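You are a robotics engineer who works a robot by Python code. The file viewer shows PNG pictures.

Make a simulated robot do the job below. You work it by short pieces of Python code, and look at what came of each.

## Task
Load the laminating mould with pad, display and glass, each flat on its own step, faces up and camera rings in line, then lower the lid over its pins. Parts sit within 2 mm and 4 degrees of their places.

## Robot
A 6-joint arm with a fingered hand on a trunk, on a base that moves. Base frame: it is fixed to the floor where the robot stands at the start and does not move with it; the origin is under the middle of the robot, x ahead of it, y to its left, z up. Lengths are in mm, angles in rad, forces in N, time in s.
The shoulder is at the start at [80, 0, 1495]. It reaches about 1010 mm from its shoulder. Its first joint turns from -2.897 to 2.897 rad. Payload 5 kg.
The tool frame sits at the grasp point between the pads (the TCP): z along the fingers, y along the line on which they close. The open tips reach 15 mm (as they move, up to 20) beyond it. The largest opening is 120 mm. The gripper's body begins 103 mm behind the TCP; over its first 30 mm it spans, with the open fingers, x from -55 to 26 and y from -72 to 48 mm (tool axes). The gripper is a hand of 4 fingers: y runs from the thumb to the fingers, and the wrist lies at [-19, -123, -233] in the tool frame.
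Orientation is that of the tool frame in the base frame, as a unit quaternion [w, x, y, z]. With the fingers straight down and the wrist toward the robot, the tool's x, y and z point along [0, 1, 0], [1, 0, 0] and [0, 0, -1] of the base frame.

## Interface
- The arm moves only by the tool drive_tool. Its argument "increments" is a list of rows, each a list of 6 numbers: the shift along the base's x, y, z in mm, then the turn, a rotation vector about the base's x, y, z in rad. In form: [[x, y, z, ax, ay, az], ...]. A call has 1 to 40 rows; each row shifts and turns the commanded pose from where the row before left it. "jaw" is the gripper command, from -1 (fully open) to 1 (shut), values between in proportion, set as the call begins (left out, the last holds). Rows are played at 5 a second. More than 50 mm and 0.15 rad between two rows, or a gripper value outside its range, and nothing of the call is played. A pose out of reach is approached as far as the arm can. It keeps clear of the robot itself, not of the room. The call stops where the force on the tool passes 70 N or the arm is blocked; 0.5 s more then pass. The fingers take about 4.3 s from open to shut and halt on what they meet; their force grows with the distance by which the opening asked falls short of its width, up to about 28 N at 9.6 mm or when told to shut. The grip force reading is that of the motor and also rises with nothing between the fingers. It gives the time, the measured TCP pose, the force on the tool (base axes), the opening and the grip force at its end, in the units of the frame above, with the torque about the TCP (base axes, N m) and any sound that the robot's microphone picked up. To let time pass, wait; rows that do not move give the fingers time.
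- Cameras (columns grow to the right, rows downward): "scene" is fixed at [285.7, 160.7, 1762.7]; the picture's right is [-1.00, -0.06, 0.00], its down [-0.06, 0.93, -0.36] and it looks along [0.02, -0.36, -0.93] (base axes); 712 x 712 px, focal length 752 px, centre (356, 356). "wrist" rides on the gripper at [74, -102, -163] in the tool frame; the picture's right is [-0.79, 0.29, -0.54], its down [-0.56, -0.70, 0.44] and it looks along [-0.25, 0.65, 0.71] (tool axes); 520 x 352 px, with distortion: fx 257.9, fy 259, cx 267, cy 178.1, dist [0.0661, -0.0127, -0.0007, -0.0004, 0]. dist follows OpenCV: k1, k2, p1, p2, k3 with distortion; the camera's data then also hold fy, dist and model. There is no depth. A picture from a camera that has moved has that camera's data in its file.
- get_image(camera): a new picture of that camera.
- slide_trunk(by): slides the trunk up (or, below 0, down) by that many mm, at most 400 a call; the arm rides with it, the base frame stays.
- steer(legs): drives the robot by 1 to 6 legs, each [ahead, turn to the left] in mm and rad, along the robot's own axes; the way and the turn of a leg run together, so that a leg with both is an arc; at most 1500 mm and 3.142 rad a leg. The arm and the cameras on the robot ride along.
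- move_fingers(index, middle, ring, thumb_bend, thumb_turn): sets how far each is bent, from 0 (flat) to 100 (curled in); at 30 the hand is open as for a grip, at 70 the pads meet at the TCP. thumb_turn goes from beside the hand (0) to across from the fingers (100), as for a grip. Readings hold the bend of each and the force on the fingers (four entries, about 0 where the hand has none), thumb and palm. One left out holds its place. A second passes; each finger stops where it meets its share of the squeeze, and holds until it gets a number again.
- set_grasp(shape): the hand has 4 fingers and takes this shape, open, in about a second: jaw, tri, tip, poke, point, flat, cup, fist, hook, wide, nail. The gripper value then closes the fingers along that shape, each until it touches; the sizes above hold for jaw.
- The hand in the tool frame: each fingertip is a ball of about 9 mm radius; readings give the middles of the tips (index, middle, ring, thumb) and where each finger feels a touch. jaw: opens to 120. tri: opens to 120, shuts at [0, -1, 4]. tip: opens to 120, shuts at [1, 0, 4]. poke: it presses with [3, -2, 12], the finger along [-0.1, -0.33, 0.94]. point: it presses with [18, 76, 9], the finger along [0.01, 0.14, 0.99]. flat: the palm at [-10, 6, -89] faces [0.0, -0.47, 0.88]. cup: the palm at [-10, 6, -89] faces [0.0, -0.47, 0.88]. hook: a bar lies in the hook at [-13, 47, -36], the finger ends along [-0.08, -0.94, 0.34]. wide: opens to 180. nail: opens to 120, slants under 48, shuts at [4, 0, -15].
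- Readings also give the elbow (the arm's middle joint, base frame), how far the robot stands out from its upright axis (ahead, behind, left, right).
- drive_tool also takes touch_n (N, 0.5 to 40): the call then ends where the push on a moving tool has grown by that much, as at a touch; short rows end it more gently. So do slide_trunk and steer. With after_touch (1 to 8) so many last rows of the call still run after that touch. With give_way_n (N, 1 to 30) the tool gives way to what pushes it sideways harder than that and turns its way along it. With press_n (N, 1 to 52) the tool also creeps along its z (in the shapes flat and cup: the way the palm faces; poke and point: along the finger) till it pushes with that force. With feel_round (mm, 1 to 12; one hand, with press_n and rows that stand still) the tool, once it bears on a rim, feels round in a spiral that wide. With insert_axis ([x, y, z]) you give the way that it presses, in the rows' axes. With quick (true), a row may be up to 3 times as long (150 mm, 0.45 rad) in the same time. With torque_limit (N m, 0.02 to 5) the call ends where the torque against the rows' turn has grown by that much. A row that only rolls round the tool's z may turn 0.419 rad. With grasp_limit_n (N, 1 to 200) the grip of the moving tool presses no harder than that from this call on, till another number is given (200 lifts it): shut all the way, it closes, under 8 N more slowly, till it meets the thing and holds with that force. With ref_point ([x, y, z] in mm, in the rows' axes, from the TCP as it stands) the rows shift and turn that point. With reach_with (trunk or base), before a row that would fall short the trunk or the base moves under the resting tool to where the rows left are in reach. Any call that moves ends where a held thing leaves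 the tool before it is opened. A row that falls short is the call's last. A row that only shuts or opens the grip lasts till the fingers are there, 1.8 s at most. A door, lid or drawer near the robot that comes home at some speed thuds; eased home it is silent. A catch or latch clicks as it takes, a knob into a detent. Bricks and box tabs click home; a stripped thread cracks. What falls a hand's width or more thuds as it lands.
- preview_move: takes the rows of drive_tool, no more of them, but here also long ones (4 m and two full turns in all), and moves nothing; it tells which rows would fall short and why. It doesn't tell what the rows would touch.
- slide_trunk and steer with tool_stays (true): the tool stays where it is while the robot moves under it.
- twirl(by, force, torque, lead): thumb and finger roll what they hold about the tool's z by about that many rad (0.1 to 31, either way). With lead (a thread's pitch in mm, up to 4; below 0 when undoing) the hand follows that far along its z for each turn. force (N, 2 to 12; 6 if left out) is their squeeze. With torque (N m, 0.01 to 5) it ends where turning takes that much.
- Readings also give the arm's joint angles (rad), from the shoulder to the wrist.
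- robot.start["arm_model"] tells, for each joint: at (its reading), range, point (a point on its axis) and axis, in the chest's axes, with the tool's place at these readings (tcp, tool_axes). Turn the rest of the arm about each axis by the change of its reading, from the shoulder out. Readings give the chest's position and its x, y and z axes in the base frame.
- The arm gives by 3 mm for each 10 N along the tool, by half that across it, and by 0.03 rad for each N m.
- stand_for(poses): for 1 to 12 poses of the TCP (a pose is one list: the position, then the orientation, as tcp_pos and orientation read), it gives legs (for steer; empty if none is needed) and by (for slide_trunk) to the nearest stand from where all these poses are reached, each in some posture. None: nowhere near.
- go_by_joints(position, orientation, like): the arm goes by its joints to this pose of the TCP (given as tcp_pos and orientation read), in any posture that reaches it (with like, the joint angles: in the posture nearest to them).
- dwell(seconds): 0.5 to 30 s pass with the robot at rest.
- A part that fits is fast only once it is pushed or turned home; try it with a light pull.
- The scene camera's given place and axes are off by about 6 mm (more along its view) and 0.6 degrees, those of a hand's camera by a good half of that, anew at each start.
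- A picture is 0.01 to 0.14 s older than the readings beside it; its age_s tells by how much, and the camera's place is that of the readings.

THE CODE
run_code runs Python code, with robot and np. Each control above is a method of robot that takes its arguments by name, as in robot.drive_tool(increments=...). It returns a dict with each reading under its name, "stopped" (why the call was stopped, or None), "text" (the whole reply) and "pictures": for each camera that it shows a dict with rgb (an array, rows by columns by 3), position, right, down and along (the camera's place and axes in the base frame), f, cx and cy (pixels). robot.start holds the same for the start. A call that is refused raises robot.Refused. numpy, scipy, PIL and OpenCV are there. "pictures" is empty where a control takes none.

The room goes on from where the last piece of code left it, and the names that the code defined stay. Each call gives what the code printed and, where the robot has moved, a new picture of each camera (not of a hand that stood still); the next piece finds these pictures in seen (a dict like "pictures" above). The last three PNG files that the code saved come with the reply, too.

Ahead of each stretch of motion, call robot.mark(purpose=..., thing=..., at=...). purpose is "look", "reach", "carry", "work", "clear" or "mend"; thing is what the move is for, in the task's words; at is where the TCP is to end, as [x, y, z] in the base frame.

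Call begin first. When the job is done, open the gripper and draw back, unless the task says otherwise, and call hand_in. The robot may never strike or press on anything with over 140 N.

Request:
begin()

```text
The code runs in /workdir/runs/start0.
time: 0.0
tcp_pos: [442.7, -383.7, 1074.7]
orientation: [0.0, 0.707, 0.707, 0.0]
wrist_force: [0.0, -0.4, 0.3]
ft_torque: [-0.02, -0.02, 0.0]
width: 119.8
gripper_force: 0.0
shape: jaw
bend: [30.0, 30.0, 30.0, 30.0, 97.0]
finger forces: [0.0, 0.0, 0.0, 0.0, 0.1, 0.0]
fingertips: [[7.8, 67.7, 4.0], [-14.0, 69.5, 4.6], [-36.2, 69.4, -0.2], [0.2, -69.3, 2.1]]
joint angles: [1.035, 0.358, 0.0, 1.885, 0.565, -1.831, -0.77]
elbow: [170.8, -152.5, 1125.0]
trunk travel left (down, up): [-774.0, 66.0]
robot x, y, heading: [1.7, 1.8, -0.001]
stands out: [534.0, 296.0, 338.0, 459.0]
chest position: [-0.2, 0.0, 1494.5]
chest axes: [[1.0, 0.0, -0.0001], [0.0, 1.0, 0.0001], [0.0001, -0.0001, 1.0]]
at 0 s; pictures: scene, wrist
```

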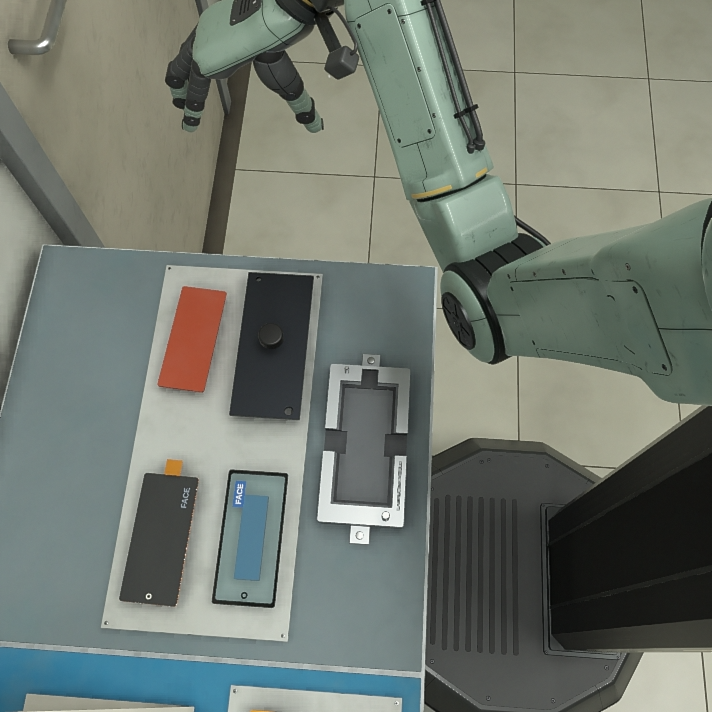

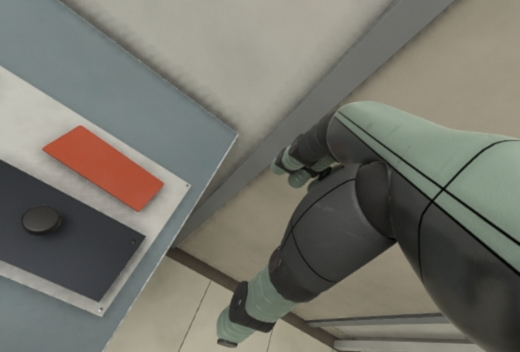

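```python
from PIL import Image
import cv2, json
s=robot.start
for k,v in s.items():
    if k!='pictures': print(k, v if k!='text' else '')
for c,p in s['pictures'].items():
    print(c,{k:v for k,v in p.items() if k!='rgb'})
im=s['pictures']['scene']['rgb']
def crop(im,x0,y0,x1,y1,sc,name):
    Image.fromarray(np.asarray(im)[y0:y1,x0:x1].astype(np.uint8)).resize(((x1-x0)*sc,(y1-y0)*sc),Image.BICUBIC).save(name)
crop(im,300,340,430,560,6,'mould.png')
crop(im,100,440,310,640,5,'parts.png')
crop(im,140,255,340,435,5,'padlid.png')
```

```text
stopped None
text 
time 0.0
tcp_pos [442.7, -383.7, 1074.7]
orientation [0.0, 0.707, 0.707, 0.0]
wrist_force [0.0, -0.4, 0.3]
ft_torque [-0.02, -0.02, 0.0]
width 119.8
gripper_force 0.0
shape jaw
bend [30.0, 30.0, 30.0, 30.0, 97.0]
finger forces [0.0, 0.0, 0.0, 0.0, 0.1, 0.0]
fingertips [[7.8, 67.7, 4.0], [-14.0, 69.5, 4.6], [-36.2, 69.4, -0.2], [0.2, -69.3, 2.1]]
joint angles [1.035, 0.358, 0.0, 1.885, 0.565, -1.831, -0.77]
elbow [170.8, -152.5, 1125.0]
trunk travel left (down, up) [-774.0, 66.0]
robot x, y, heading [1.7, 1.8, -0.001]
stands out [534.0, 296.0, 338.0, 459.0]
chest position [-0.2, 0.0, 1494.5]
chest axes [[1.0, 0.0, -0.0001], [0.0, 1.0, 0.0001], [0.0001, -0.0001, 1.0]]
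arm_model {'at': [1.03533, 0.35849, 0.0, 1.88443, 0.56479, -1.83085, -0.77056], 'range': [[-2.86234, 2.86234], [-1.15192, 2.16421], [0.0, 0.0], [0.03491, 2.56563], [-2.86234, 2.86234], [-2.00713, 2.00713], [-3.00197, 3.00197]], 'point': [[79.9, 0.2, 105.1], [79.9, 0.2, 0.1], [101.8, -36.7, -114.3], [171.3, -153.9, -367.5], [227.0, -247.8, -330.1], [319.3, -403.3, -186.2], [361.4, -403.4, -242.1]], 'axis': [[0.0001, -0.0001, -1.0], [-0.8601, -0.5102, 0.0], [0.0, 0.0, 0.0], [-0.8601, -0.5102, 0.0], [0.3992, -0.673, 0.6227], [-0.5564, -0.7176, -0.4188], [0.6016, -0.0003, -0.7988]], 'slides': [False, False, False, False, False, False, False], 'tcp': [442.2, -384.0, -419.2], 'tool_axes': [[0.0001, 1.0, -0.0003], [1.0, -0.0001, -0.0003], [-0.0003, -0.0003, -1.0]]}
scene {'position': array([ 285.7,  160.7, 1762.7]), 'right': array([-0.9981, -0.0618,  0.    ]), 'down': array([-0.0576,  0.9293, -0.3647]), 'along': array([ 0.0226, -0.364 , -0.9311]), 'f': 752.2, 'cx': 356.0, 'cy': 356.0, 'age_s': 0.127}
wrist {'position': array([ 339.9, -310.1, 1238.7]), 'right': array([ 0.2881, -0.7903,  0.5407]), 'down': array([-0.6999, -0.5591, -0.4443]), 'along': array([ 0.6535, -0.2505, -0.7143]), 'f': 257.9, 'cx': 267.0, 'cy': 178.1, 'fy': 259.0, 'dist': array([ 0.0661, -0.0127, -0.0007, -0.0004,  0.    ]), 'model': 'radial', 'age_s': 0.12}
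at 0 s; pictures: mould.png, parts.png, padlid.png
```

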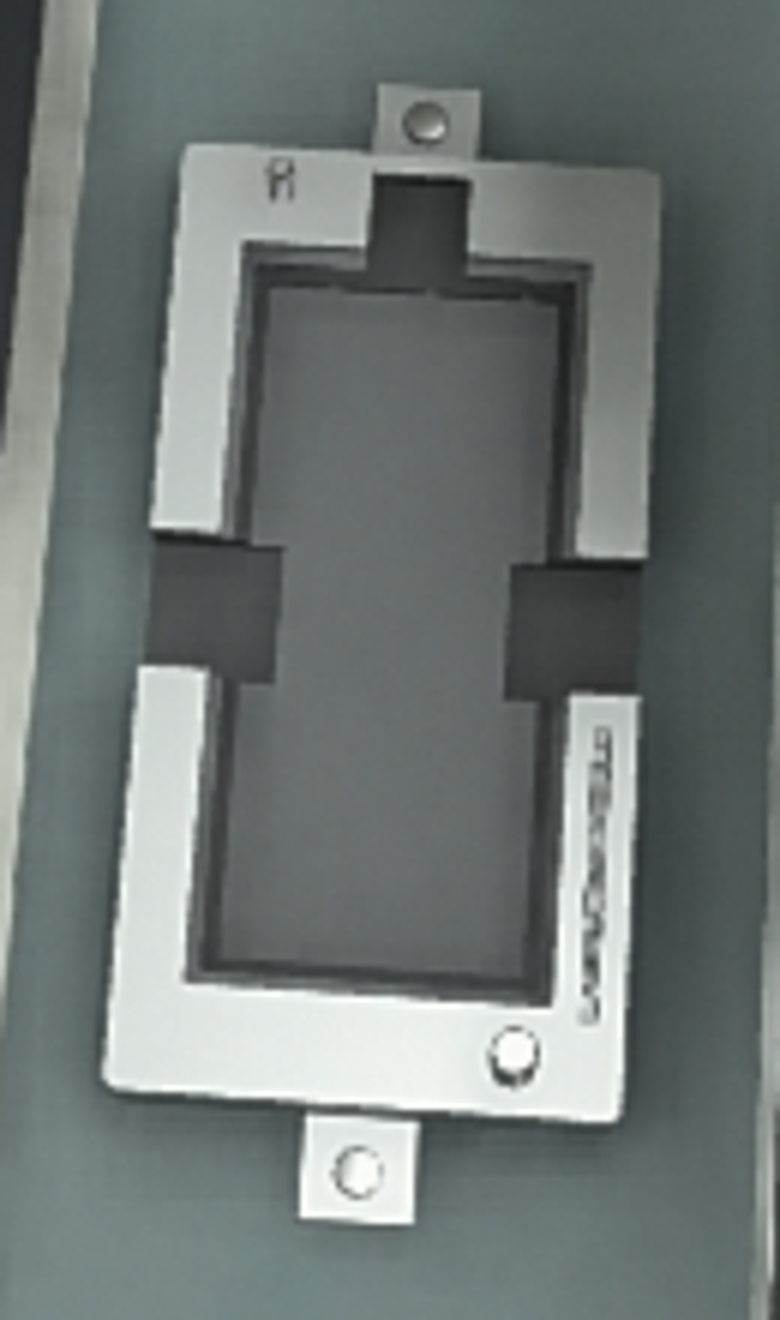

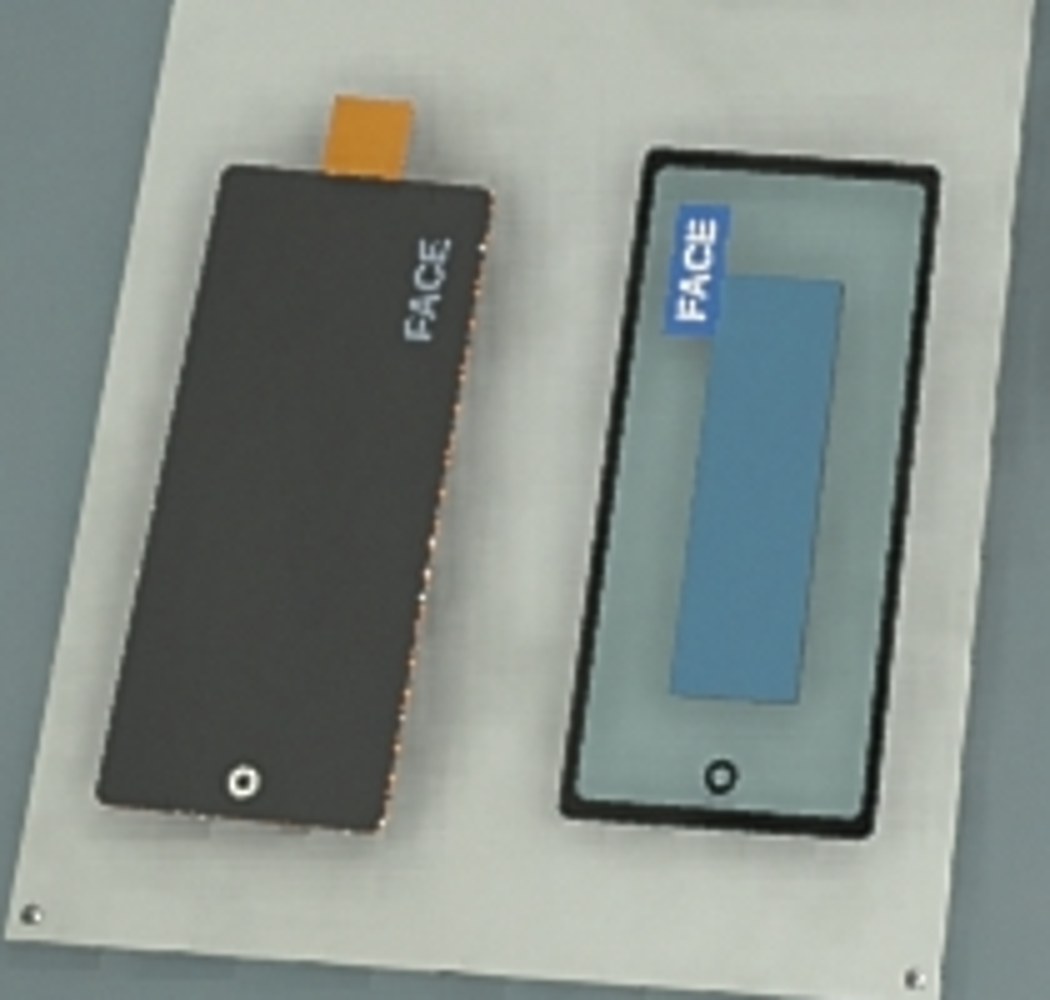

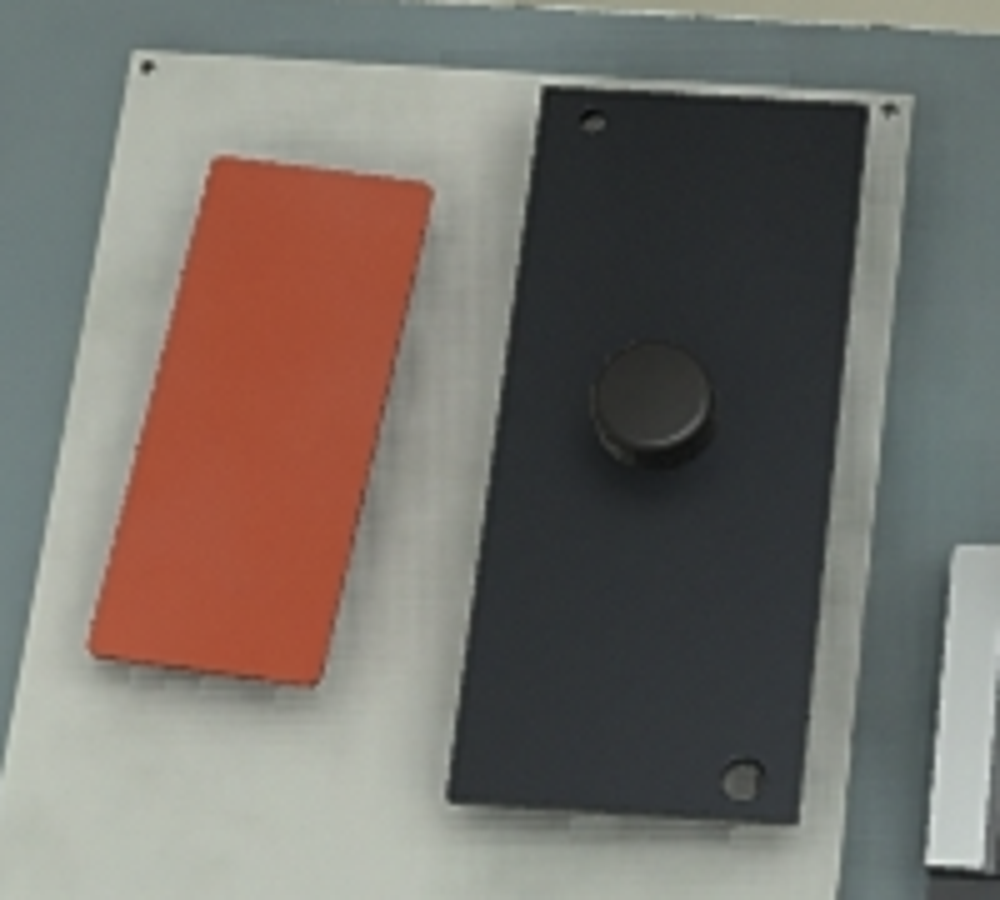

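```python
from scipy.spatial.transform import Rotation as Rot
from scipy.optimize import least_squares
np.set_printoptions(precision=2,suppress=True,linewidth=160)
def grab(cam,n=6):
    ims=[]
    for i in range(n):
        r=robot.get_image(camera=cam); p=r['pictures'][cam]; ims.append(np.asarray(p['rgb']).astype(float))
    p=dict(p); p['rgb']=np.mean(ims,0); p['sd']=np.std(ims,0).mean(); p['r']={k:v for k,v in r.items() if k!='pictures'}
    return p
def ray(p,u,v):
    if 'dist' in p:
        K=np.array([[p['f'],0,p['cx']],[0,p['fy'],p['cy']],[0,0,1]])
        x,y=cv2.undistortPoints(np.array([[[u,v]]],float),K,np.array(p['dist']))[0,0]
    else:
        x=(u-p['cx'])/p['f']; y=(v-p['cy'])/p['f']
    d=np.array(p['along'])+x*np.array(p['right'])+y*np.array(p['down'])
    return np.array(p['position']),d/np.linalg.norm(d)
def onz(p,u,v,z):
    o,d=ray(p,u,v); return o+d*(z-o[2])/d[2]
def proj(p,P):
    P=np.atleast_2d(np.array(P,float))-np.array(p['position'])
    z=P@np.array(p['along']); x=P@np.array(p['right'])/z; y=P@np.array(p['down'])/z
    if 'dist' in p:
        k1,k2,p1,p2,k3=p['dist']; r2=x*x+y*y; g=1+k1*r2+k2*r2**2+k3*r2**3
        x,y=x*g+2*p1*x*y+p2*(r2+2*x*x), y*g+p1*(r2+2*y*y)+2*p2*x*y
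    return np.stack([p['cx']+p['f']*x,p['cy']+p.get('fy',p['f'])*y],1)
def tri(obs):
    A=np.zeros((3,3));b=np.zeros(3);rs=[ray(*o) for o in obs]
    for o,d in rs:
        M=np.eye(3)-np.outer(d,d);A+=M;b+=M@o
    P=np.linalg.solve(A,b)
    return P,[np.linalg.norm(np.cross(P-o,d)) for o,d in rs]
S0=grab('scene',10); W0=grab('wrist',10)
print(S0['sd'],W0['sd'],S0['r'])
crop(W0['rgb'],0,100,260,352,5,'w.png')
crop(S0['rgb'],300,340,430,560,6,'mould.png')
```

```text
0.7059482239348177 5.228558348776447 {'stopped': None, 'text': 'taken', 'taken': ''}
at 0 s; pictures: w.png, mould.png
```

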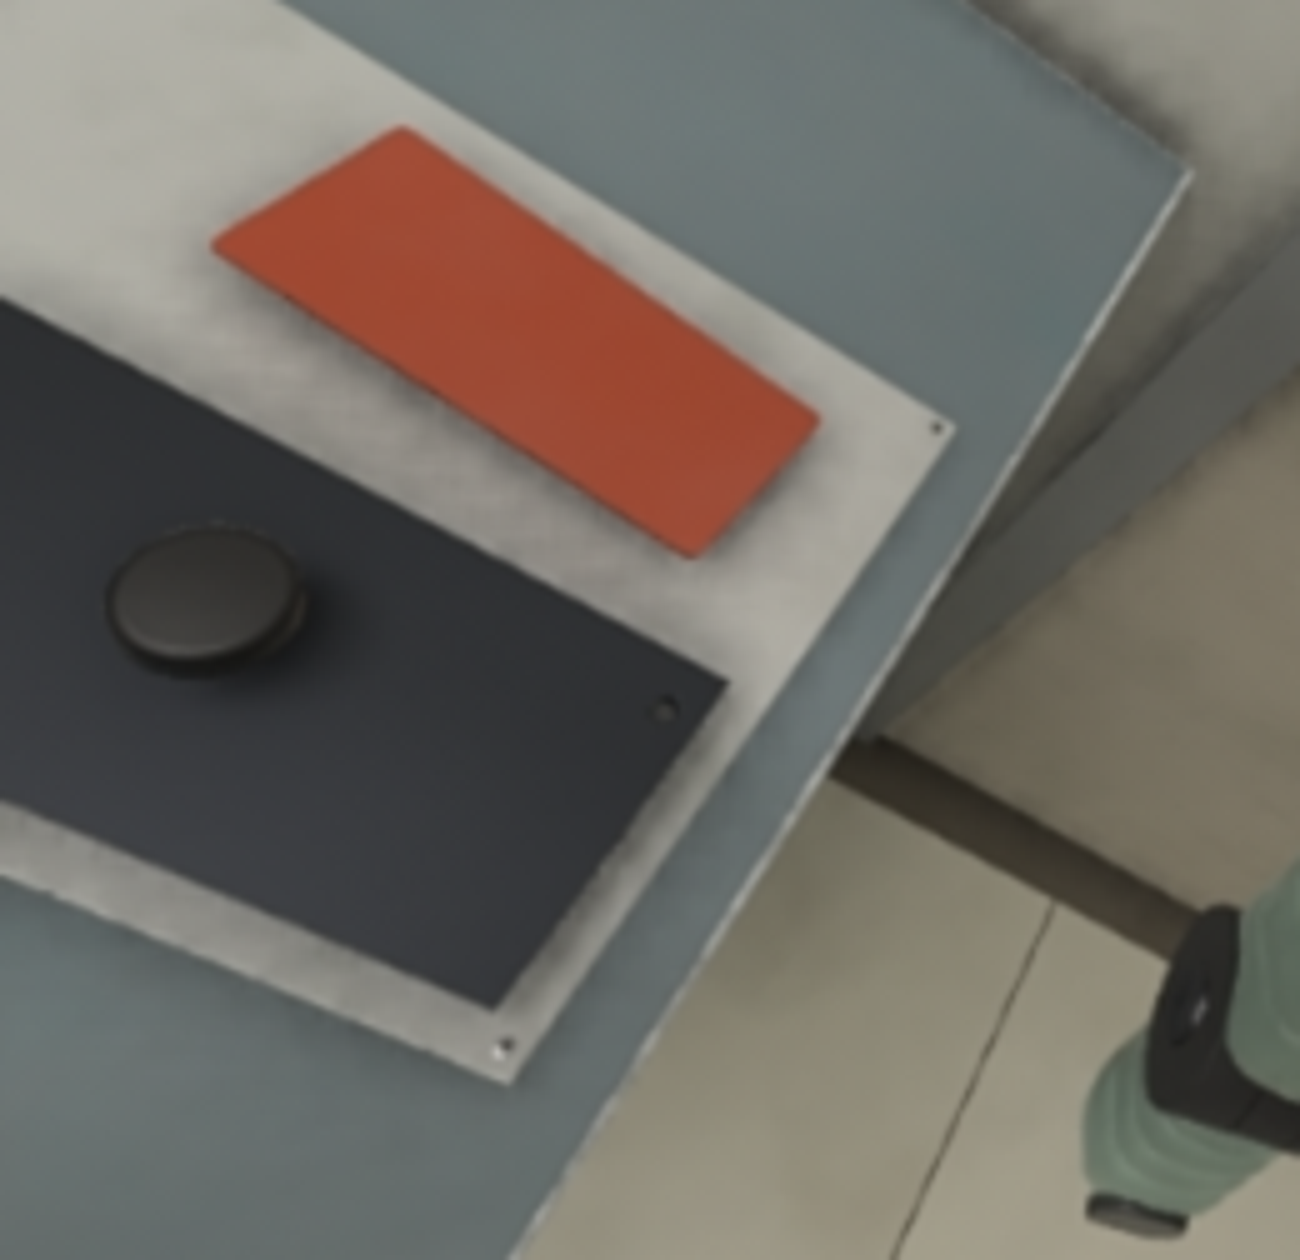

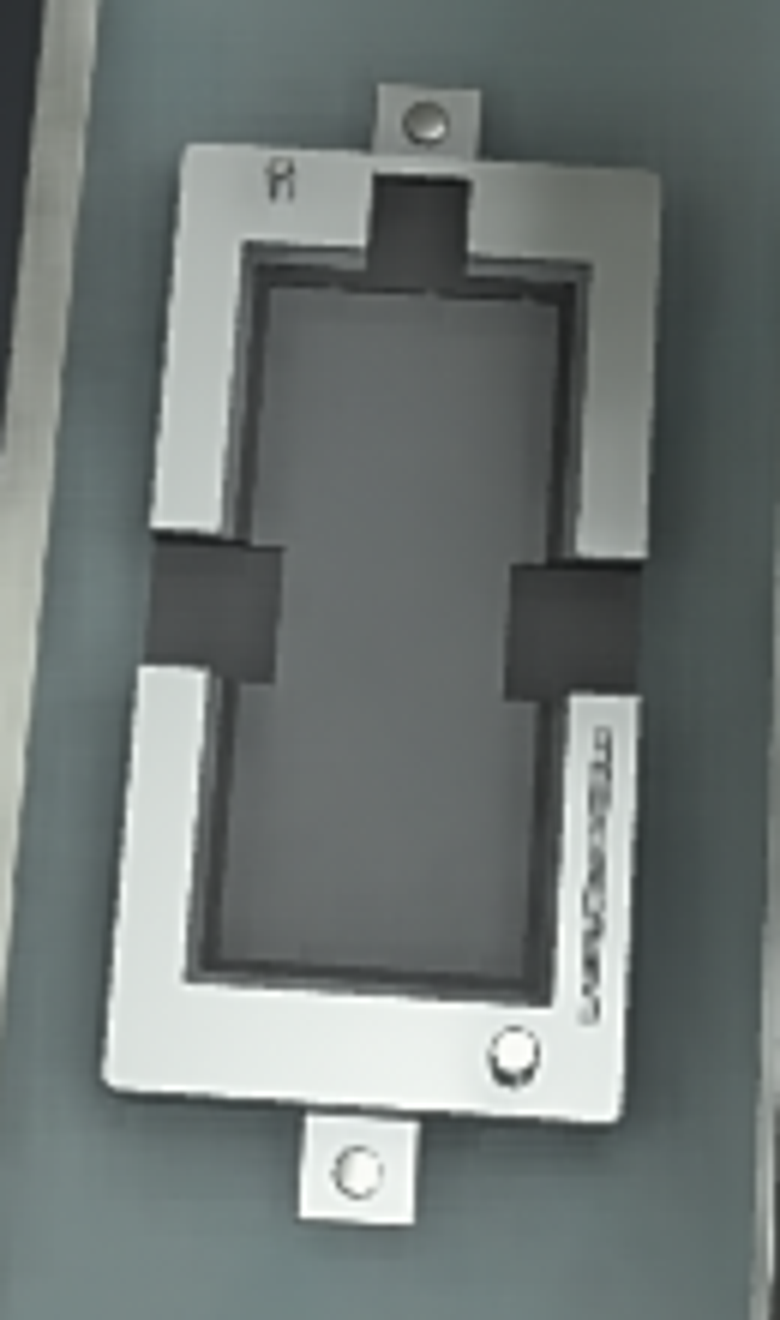

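```python
def sc(X,Y): return (140+X/5,255+Y/5)
def wc(X,Y): return (X/5,100+Y/5)
pts={'screwA':(sc(147,67),wc(936,428)),'screwB':(sc(889,108),wc(503,1047)),
'trayA':(sc(133,50),wc(957,427)),'trayB':(sc(915,96),wc(511,1085)),
'lidA':(sc(541,86),wc(730,682)),'lidB':(sc(869,104),wc(494,1011)),'hole':(sc(593,121),wc(665,709)),
'knob':(sc(652,393),wc(205,592)),
'pad1':(sc(211,154),wc(825,418)),'pad2':(sc(436,184),wc(695,562)),'pad3':(sc(320,688),wc(206,245)),'pad4':(sc(86,655),wc(402,122)),
'table':((43,245),wc(1192,174))}
for k,(a,b) in pts.items():
    P,e=tri([(S0,*a),(W0,*b)]); print(k,P,np.round(e,1))
```

```text
screwA [ 578.45 -318.21  838.48] [5.3 5.3]
screwB [ 375.62 -320.36  828.22] [6.8 6.8]
trayA [ 583.39 -323.69  838.01] [5.5 5.5]
trayB [ 369.65 -327.26  822.76] [7.3 7.3]
lidA [ 467.75 -312.06  849.79] [5.8 5.8]
lidB [ 379.64 -313.52  843.46] [6.6 6.6]
hole [ 453.24 -302.53  849.21] [6.5 6.5]
knob [ 424.59 -212.1   873.83] [5.7 5.7]
pad1 [ 554.73 -288.29  846.67] [5.4 5.4]
pad2 [ 494.49 -284.48  842.92] [6.2 6.2]
pad3 [ 507.61 -139.96  837.75] [6. 6.]
pad4 [ 568.12 -144.61  841.13] [5.7 5.7]
table [ 762.51 -347.48  833.03] [4.6 4.6]
at 0 s; pictures: none, as the robot has not moved
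```

```python
def mc(X,Y): return (300+X/6,340+Y/6)
def pc(X,Y): return (100+X/5,440+Y/5)
def rect(name,cs,z,p=None):
    P=np.array([onz(p or S0,*c,z) for c in cs])
    w=(P[0]-P[1]+P[3]-P[2])/2; l=(P[3]-P[0]+P[2]-P[1])/2
    print(name,'c',P.mean(0),'w %.1f l %.1f'%(np.linalg.norm(w),np.linalg.norm(l)),'yaw w %.2f l %.2f'%(np.degrees(np.arctan2(w[1],w[0])),np.degrees(np.arctan2(-l[0],l[1]))))
rect('pad',[sc(211,154),sc(436,184),sc(320,688),sc(86,655)],842)
rect('lid',[sc(541,86),sc(869,104),sc(799,824),sc(446,801)],845)
rect('disp',[pc(222,164),pc(494,187),pc(382,832),pc(95,803)],842)
rect('glass',[pc(647,147),pc(942,167),pc(873,839),pc(558,816)],842)
rect('block',[pc(718,275),pc(843,282),pc(798,703),pc(670,694)],841)
rect('mould',[mc(184,143),mc(662,170),mc(624,1122),mc(101,1089)],845)
rect('gl step',[mc(244,240),mc(594,263),mc(551,1005),mc(185,981)],845)
rect('pad step',[mc(270,286),mc(560,303),mc(524,978),mc(219,959)],838)
rect('notch',[mc(151,528),mc(648,558),mc(642,696),mc(139,664)],845)
print(onz(S0,*mc(280,190),845),onz(S0,*mc(513,1062),845),onz(S0,*sc(593,121),845),onz(S0,*sc(743,779),845))
for t in ([531,-214,845],[295,-85,845],[500,25,845],[410,25,845]):
    print(robot.preview_move(increments=[list(np.array(t)-np.array(s['tcp_pos']))+[0,0,0]])['text'])
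```

```text
pad c [ 525.68 -211.87  842.  ] w 62.3 l 146.0 yaw w -4.81 l -4.54
lid c [ 418.36 -209.6   845.  ] w 90.1 l 204.8 yaw w -0.15 l -0.24
disp c [528.58  48.79 842.  ] w 67.9 l 151.9 yaw w -1.60 l -1.86
glass c [419.33  40.81 842.  ] w 73.7 l 158.4 yaw w -0.39 l -0.41
block c [419.02  41.3  841.  ] w 30.6 l 99.3 yaw w 0.02 l -0.01
mould c [288.78 -83.13 845.  ] w 104.6 l 204.0 yaw w 0.03 l -0.27
gl step c [288.7  -83.46 845.  ] w 74.9 l 159.6 yaw w -0.32 l -0.55
pad step c [288.66 -82.88 838.  ] w 62.7 l 145.9 yaw w -0.01 l -0.32
notch c [288.57 -83.41 845.  ] w 104.7 l 29.5 yaw w -0.10 l -0.39
[ 318.73 -175.49  845.  ] [259.44   8.36 845.  ] [ 447.63 -302.2   845.  ] [ 389.04 -117.92  845.  ]
every row is in reach
fingertips at the last pose, as now bent (base frame): [[599.0, -206.0, 842.0], [600.0, -228.0, 841.0], [600.0, -250.0, 846.0], [462.0, -214.0, 844.0]]
would fall short: row 1 (row 1: the arm would meet the robot's body; short by 103.0 mm and 0.0 rad; no clear posture reaches the last pose from here; it does with the base 100.0 mm ahead and 0.0 to the left; it does with the tool turned by [0.262, 0.0, 0.0] rad about the base axes; with reach_with the robot looks for a place from which the rows are in reach)
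fingertips at the last pose, as now bent (base frame): [[363.0, -77.0, 842.0], [364.0, -99.0, 841.0], [364.0, -121.0, 846.0], [226.0, -85.0, 844.0]]
every row is in reach
fingertips at the last pose, as now bent (base frame): [[568.0, 33.0, 842.0], [569.0, 11.0, 841.0], [569.0, -11.0, 846.0], [431.0, 25.0, 844.0]]
would fall short: row 1 (row 1: the arm would meet the robot's body; short by 161.0 mm and 0.0 rad; the last pose is in reach with the trunk moved by -200.0 mm; with reach_with the robot looks for a place from which the rows are in reach)
fingertips at the last pose, as now bent (base frame): [[478.0, 33.0, 842.0], [479.0, 11.0, 841.0], [479.0, -11.0, 846.0], [341.0, 25.0, 844.0]]
at 0 s; pictures: scene, wrist
```

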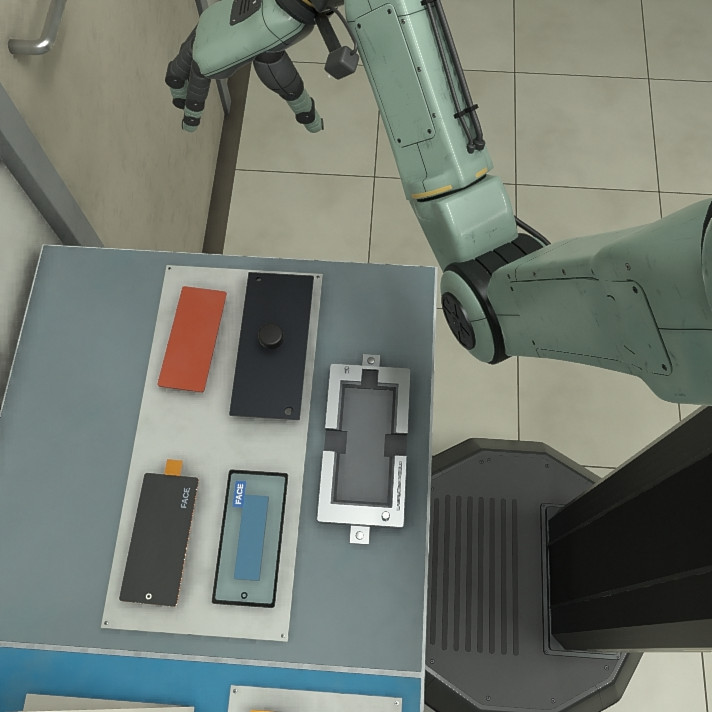

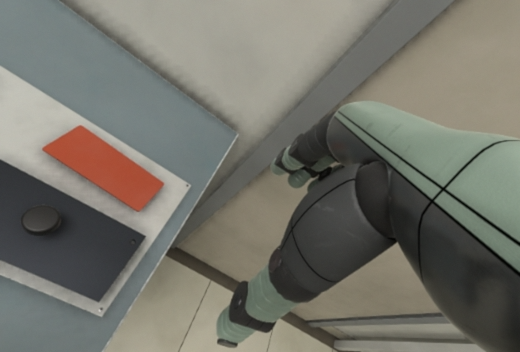

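```python
q0=[0,0.70711,0.70711,0]
T=[[526,-212],[418,-210],[529,49],[419,41],[289,-83]]
poses=[t+[z]+q0 for t in T for z in (835,930)]
r=robot.stand_for(poses=poses); print({k:v for k,v in r.items() if k!='pictures'})
for t in T:
    r=robot.stand_for(poses=[t+[z]+q0 for z in (835,930)]); print(t,r['text'])
q1=[0,0.70711,-0.70711,0]
r=robot.stand_for(poses=[t+[z]+q1 for t in T for z in (835,930)]); print('flipped',r['text'])
am=s['arm_model']
def fk(q,full=False):
    R=np.eye(3);t=np.zeros(3);pts=[]
    for i in range(7):
        p=np.array(am['point'][i]);a=np.array(am['axis'][i])
        pts.append(R@p+t)
        if np.linalg.norm(a)<.5: continue
        Ri=Rot.from_rotvec(a/np.linalg.norm(a)*(q[i]-am['at'][i])).as_matrix()
        t=R@(p-Ri@p)+t;R=R@Ri
    P=R@np.array(am['tcp'])+t; Rt=R@np.array(am['tool_axes']).T
    return (P,Rt,np.array(pts)) if full else (P,Rt)
R0=np.array([[0,1,0],[1,0,0],[0,0,-1.]])
def ik(P,R,chest,q=None):
    q=np.array(am['at'] if q is None else q,float);idx=[0,1,3,4,5,6]
    def f(x):
        qq=q.copy();qq[idx]=x;p,r=fk(qq)
        return np.r_[p+chest-P,300*Rot.from_matrix(r@R.T).as_rotvec()]
    o=least_squares(f,q[idx]);q[idx]=o.x
    return q,np.linalg.norm(o.fun)
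for ch in ([0,0,1494.5],[-150,0,1494.5],[-200,0,1494.5],[-200,0,1400],[-250,0,1400]):
    print(ch)
    for t in T:
        q,e=ik(np.array(t+[840]),R0,np.array(ch));pp=fk(q,True)[2]+ch
        print('  ',t,q,round(e,1),'elbow',pp[3],'wrist',pp[5])
```

```text
{'stopped': None, 'text': 'legs: [[0.0, -0.785], [-106.1, 0.0], [0.0, 0.785]]\nby: -100.0', 'legs': [[0.0, -0.785], [-106.1, 0.0], [0.0, 0.785]], 'by': -100.0}
[526, -212] legs: []
by: 0.0
[418, -210] legs: []
by: 0.0
[529, 49] legs: []
by: 0.0
[419, 41] legs: [[-75.0, 0.0]]
by: 0.0
[289, -83] legs: [[0.0, -1.571], [-75.0, 0.0], [0.0, 1.571]]
by: 0.0
flipped legs: None
by: None
[0, 0, 1494.5]
   [526, -212] [ 0.62  0.04  0.    1.59  0.4  -1.12 -0.7 ] 0.0 elbow [ 125.34  -32.41 1089.5 ] wrist [ 403.03 -231.38 1072.95]
   [418, -210] [ 0.82 -0.16  0.    1.81  0.49 -1.21 -0.89] 0.0 elbow [  61.34   19.97 1086.56] wrist [ 295.04 -229.38 1072.96]
   [529, 49] [-0.09 -0.13  0.    1.78 -0.06 -1.    0.11] 0.0 elbow [  65.6    -1.17 1085.91] wrist [ 405.98   29.59 1072.92]
   [419, 41] [-0.1  -0.4   0.    1.99 -0.07 -0.95  0.12] 0.0 elbow [ -42.89  -12.06 1104.72] wrist [ 295.98   21.59 1072.92]
   [289, -83] [ 0.87 -0.61  0.    2.1   0.54 -1.1  -1.03] 0.0 elbow [ -49.76  154.64 1138.84] wrist [ 166.05 -102.38 1072.97]
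[-150, 0, 1494.5]
   [526, -212] [ 0.46  0.39  0.    1.12  0.33 -0.94 -0.57] 0.0 elbow [ 100.5   -83.35 1132.46] wrist [ 403.02 -231.38 1072.95]
   [418, -210] [ 0.56  0.13  0.    1.49  0.37 -1.08 -0.65] 0.0 elbow [   6.11  -47.77 1095.7 ] wrist [ 295.02 -229.38 1072.95]
   [529, 49] [-0.06  0.25  0.    1.33 -0.05 -0.93  0.08] 0.0 elbow [  66.55    8.57 1109.26] wrist [ 405.98   29.59 1072.92]
   [419, 41] [-0.06 -0.03  0.    1.68 -0.04 -1.    0.07] 0.0 elbow [ -45.18    1.58 1086.42] wrist [ 295.99   21.59 1072.92]
   [289, -83] [ 0.41 -0.3   0.    1.92  0.28 -1.03 -0.48] 0.0 elbow [-147.08   33.59 1094.36] wrist [ 166.01 -102.39 1072.94]
[-200, 0, 1494.5]
   [526, -212] [ 0.42  0.54  0.    0.87  0.33 -0.84 -0.57] 0.0 elbow [ 101.95  -98.15 1165.59] wrist [ 403.02 -231.38 1072.95]
   [418, -210] [ 0.51  0.24  0.    1.34  0.35 -1.03 -0.6 ] 0.0 elbow [  -2.69  -64.79 1108.31] wrist [ 295.02 -229.38 1072.95]
   [529, 49] [-0.06  0.39  0.    1.12 -0.04 -0.86  0.07] 0.0 elbow [  69.73   10.75 1132.55] wrist [ 405.98   29.59 1072.92]
   [419, 41] [-0.05  0.09  0.    1.54 -0.04 -0.98  0.06] 0.0 elbow [ -45.01    3.99 1092.63] wrist [ 295.99   21.59 1072.92]
   [289, -83] [ 0.34 -0.19  0.    1.83  0.24 -1.04 -0.4 ] 0.0 elbow [-155.67   12.89 1087.41] wrist [ 166.01 -102.39 1072.94]
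[-200, 0, 1400]
   [526, -212] [ 0.42  0.5   0.    1.21  0.27 -1.13 -0.46] 0.0 elbow [  90.41  -93.05 1062.13] wrist [ 403.01 -231.39 1072.94]
   [418, -210] [ 0.51  0.25  0.    1.61  0.31 -1.29 -0.51] 0.0 elbow [   0.04  -66.3  1014.91] wrist [ 295.02 -229.38 1072.94]
   [529, 49] [-0.06  0.38  0.    1.41 -0.04 -1.15  0.06] 0.0 elbow [  66.46   10.56 1036.35] wrist [ 405.99   29.59 1072.92]
   [419, 41] [-0.05  0.11  0.    1.79 -0.03 -1.26  0.05] 0.0 elbow [-37.63   4.37 999.59] wrist [ 295.99   21.59 1072.92]
   [289, -83] [ 0.34 -0.16  0.    2.09  0.21 -1.31 -0.33] 0.0 elbow [-146.85    9.73  992.15] wrist [ 166.01 -102.39 1072.94]
[-250, 0, 1400]
   [526, -212] [ 0.38  0.65  0.    0.96  0.27 -1.01 -0.46] 0.0 elbow [  86.84 -103.67 1099.4 ] wrist [ 403.01 -231.39 1072.94]
   [418, -210] [ 0.46  0.36  0.    1.44  0.29 -1.22 -0.48] 0.0 elbow [  -9.54  -79.11 1032.46] wrist [ 295.01 -229.39 1072.94]
   [529, 49] [-0.05  0.52  0.    1.19 -0.04 -1.06  0.06] 0.0 elbow [  64.5    12.11 1065.36] wrist [ 405.99   29.59 1072.92]
   [419, 41] [-0.05  0.23  0.    1.63 -0.03 -1.22  0.05] 0.0 elbow [ -40.27    6.09 1012.36] wrist [ 295.99   21.59 1072.92]
   [289, -83] [ 0.3  -0.05  0.    1.97  0.18 -1.3  -0.29] 0.0 elbow [-151.75   -5.46  991.61] wrist [ 166.   -102.39 1072.94]
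at 0 s; pictures: scene, wrist
```

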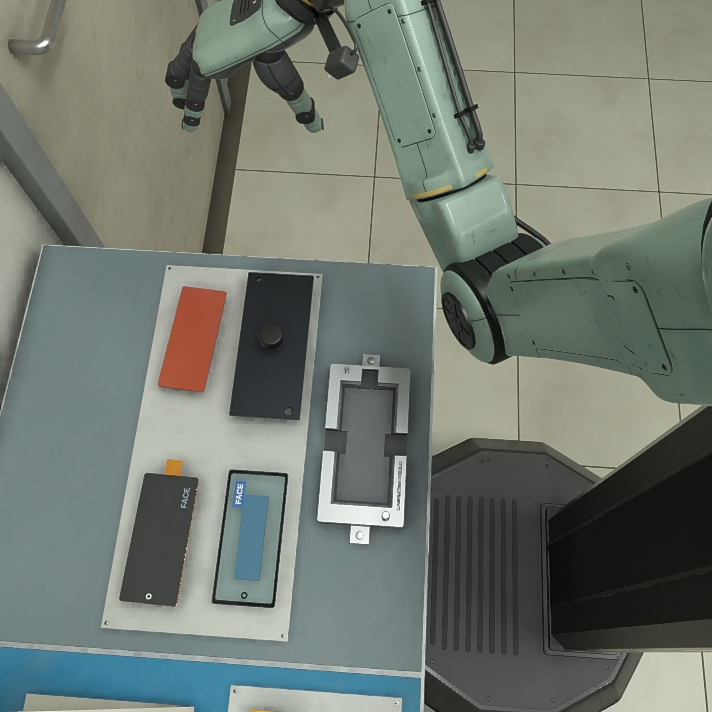

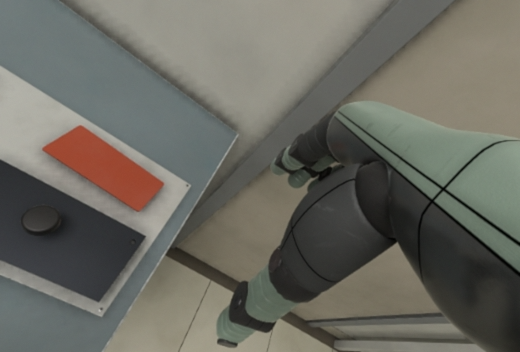

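```python
for dx in (100,130,160,190,220,250):
    r=robot.stand_for(poses=[[t[0]+dx,t[1],z]+q0 for t in T for z in (830,940)]); print(dx,r['text'].replace('\n',' '))
    r=robot.preview_move(increments=[list(np.array([526+dx,-212,840])-np.array(s['tcp_pos']))+[0,0,0],[0,0,70,0,0,0],[289-526,212-83,0,0,0,0],[0,0,-80,0,0,0],[0,0,80,0,0,0],[240,132,0,0,0,0],[0,0,-80,0,0,0],[-110,-8,0,0,0,0],[0,0,80,0,0,0]]);print('   ',r['text'].split('\n')[0])
print([onz(S0,u,v,0) for u,v in [(712,690),(712,190),(640,655),(500,438),(700,410)]])
```

```text
100 legs: [[0.0, -1.571], [-75.0, 0.0], [0.0, 1.571]] by: -100.0
    would fall short: row 3, 4, 5, 6 (row 3: the arm would meet the robot's body; short by 50.0 mm and 0.0 rad; another posture of the arm reaches the last pose; with reach_with the robot looks for a place from which the rows are in reach)
130 legs: [[0.0, 0.262]] by: -100.0
    would fall short: row 3, 4, 5 (row 3: the arm would meet the robot's body; short by 25.0 mm and 0.0 rad; another posture of the arm reaches the last pose; with reach_with the robot looks for a place from which the rows are in reach)
160 legs: [] by: -100.0
    would fall short: row 4, 5 (row 4: the arm would meet the robot's body; short by 66.0 mm and 0.0 rad; another posture of the arm reaches the last pose; with reach_with the robot looks for a place from which the rows are in reach)
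190 legs: [] by: -200.0
    every row is in reach
220 legs: [] by: -200.0
    every row is in reach
250 legs: [[75.0, 0.0]] by: -200.0
    every row is in reach
[array([-480.89,  191.97,    0.  ]), array([ -620.02, -1079.2 ,     0.  ]), array([-332.09,  131.32,    0.  ]), array([ -31.59, -337.73,    0.  ]), array([-520.8 , -438.75,    0.  ])]
at 0 s; pictures: scene, wrist
```

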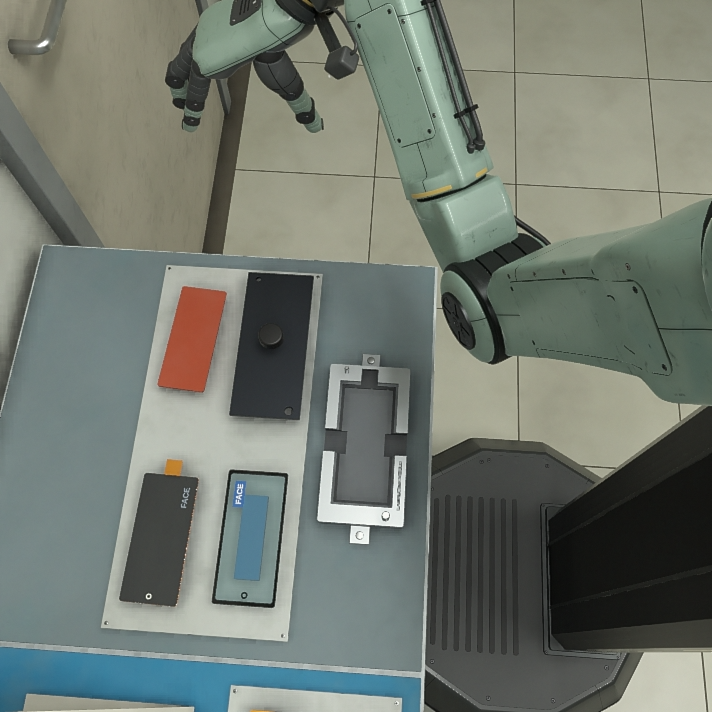

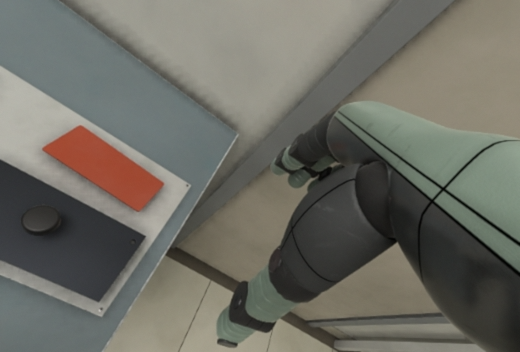

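```python
def show(r,keys=('time','stopped','tcp_pos','orientation','wrist_force','ft_torque','width','gripper_force','finger forces','fingertips')):
    print(r['text'])
robot.mark(purpose="reach",thing="pad",at=[243,-384,1075])
r=robot.steer(legs=[[-200,0]]); show(r)
S1=grab('scene',6); W1=grab('wrist',10); r1=r
for p in (S1,W1): print({k:v for k,v in p.items() if k not in('rgb','r')})
```

```text
time: 2.1
tcp_pos: [239.3, -385.2, 1076.0]
orientation: [0.0, 0.707, 0.707, 0.0]
wrist_force: [-1.0, 0.4, 1.3]
ft_torque: [0.0, -0.06, -0.01]
width: 119.7
gripper_force: 0.0
shape: jaw
bend: [30.0, 30.0, 30.0, 30.0, 97.0]
finger forces: [0.0, 0.0, 0.1, 0.0, 0.0, 0.0]
fingertips: [[7.8, 67.7, 4.0], [-14.0, 69.5, 4.6], [-36.2, 69.4, -0.2], [0.2, -70.1, 1.4]]
joint angles: [1.035, 0.358, 0.0, 1.885, 0.565, -1.831, -0.77]
elbow: [-32.0, -152.8, 1126.3]
trunk travel left (down, up): [-774.0, 66.0]
robot x, y, heading: [-205.7, -1.2, -0.002]
stands out: [533.0, 296.0, 338.0, 459.0]
chest position: [-202.9, -0.9, 1494.2]
chest axes: [[1.0, -0.0001, 0.001], [0.0001, 1.0, 0.0001], [-0.001, -0.0001, 1.0]]
{'position': array([ 285.7,  160.7, 1762.7]), 'right': array([-1.  , -0.06,  0.  ]), 'down': array([-0.06,  0.93, -0.36]), 'along': array([ 0.02, -0.36, -0.93]), 'f': 752.2, 'cx': 356.0, 'cy': 356.0, 'age_s': 0.124, 'sd': np.float64(0.663208891100765)}
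{'position': array([ 137.3, -310.9, 1239.3]), 'right': array([ 0.29, -0.79,  0.54]), 'down': array([-0.7 , -0.56, -0.44]), 'along': array([ 0.65, -0.25, -0.71]), 'f': 257.9, 'cx': 267.0, 'cy': 178.1, 'fy': 259.0, 'dist': array([ 0.07, -0.01, -0.  , -0.  ,  0.  ]), 'model': 'radial', 'age_s': 0.117, 'sd': np.float64(5.127292968169747)}
at 2 s; pictures: scene, wrist
```

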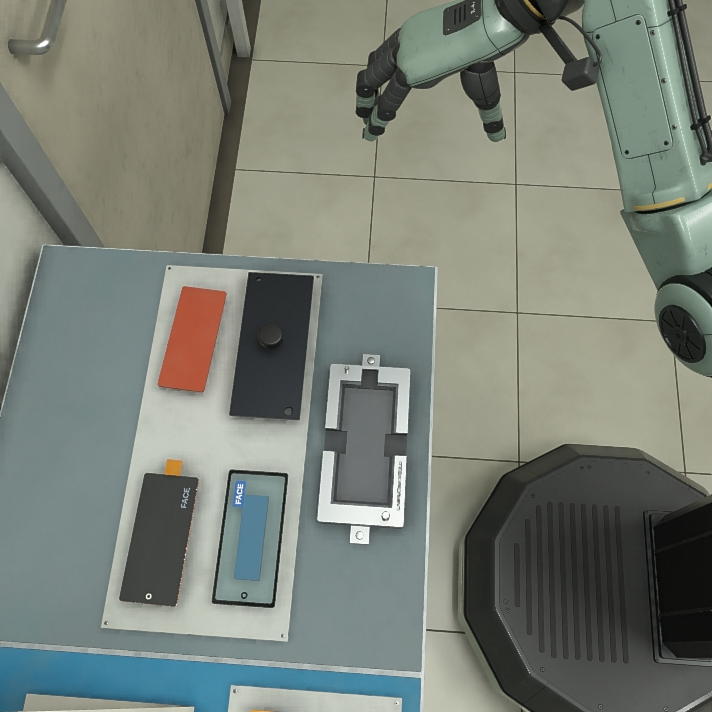

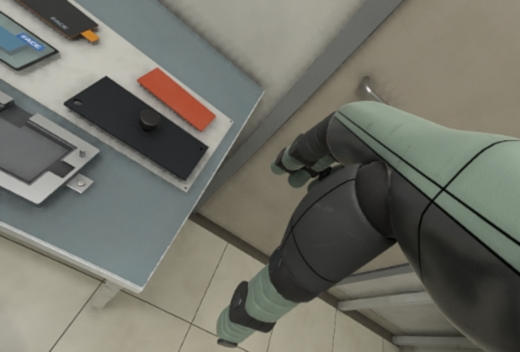

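```python
np.set_printoptions(precision=3,suppress=True,linewidth=160)
W1=grab('wrist',16)
for i in range(3):
    p=robot.get_image(camera='wrist')['pictures']['wrist'];print(p['position'],p['right'].tolist(),p['along'].tolist())
print(seen['wrist']['position'], W0['position'], s['pictures']['wrist']['position'])
crop(W1['rgb'],0,0,270,220,5,'w.png')
crop(S1['rgb'],300,340,430,560,6,'mould.png')
r=robot.preview_move(increments=[[0,0,0,0,0,0]]);print(r.keys(), r['text'])
```

```text
[ 137.3 -310.9 1239.3] [0.2863, -0.7896, 0.5428] [0.6531, -0.2537, -0.7136]
[ 137.3 -310.9 1239.3] [0.2863, -0.7896, 0.5428] [0.6531, -0.2537, -0.7136]
[ 137.3 -310.9 1239.3] [0.2863, -0.7896, 0.5428] [0.6531, -0.2537, -0.7136]
[ 137.3 -310.9 1239.3] [ 339.9 -310.1 1238.7] [ 339.9 -310.1 1238.7]
dict_keys(['stopped', 'text', 'every row is in reach', 'fingertips at the last pose, as now bent (base frame)', 'pictures']) every row is in reach
fingertips at the last pose, as now bent (base frame): [[308.0, -376.0, 1071.0], [309.0, -398.0, 1070.0], [309.0, -420.0, 1075.0], [170.0, -384.0, 1073.0]]
at 2 s; pictures: scene, wrist, w.png, mould.png
```

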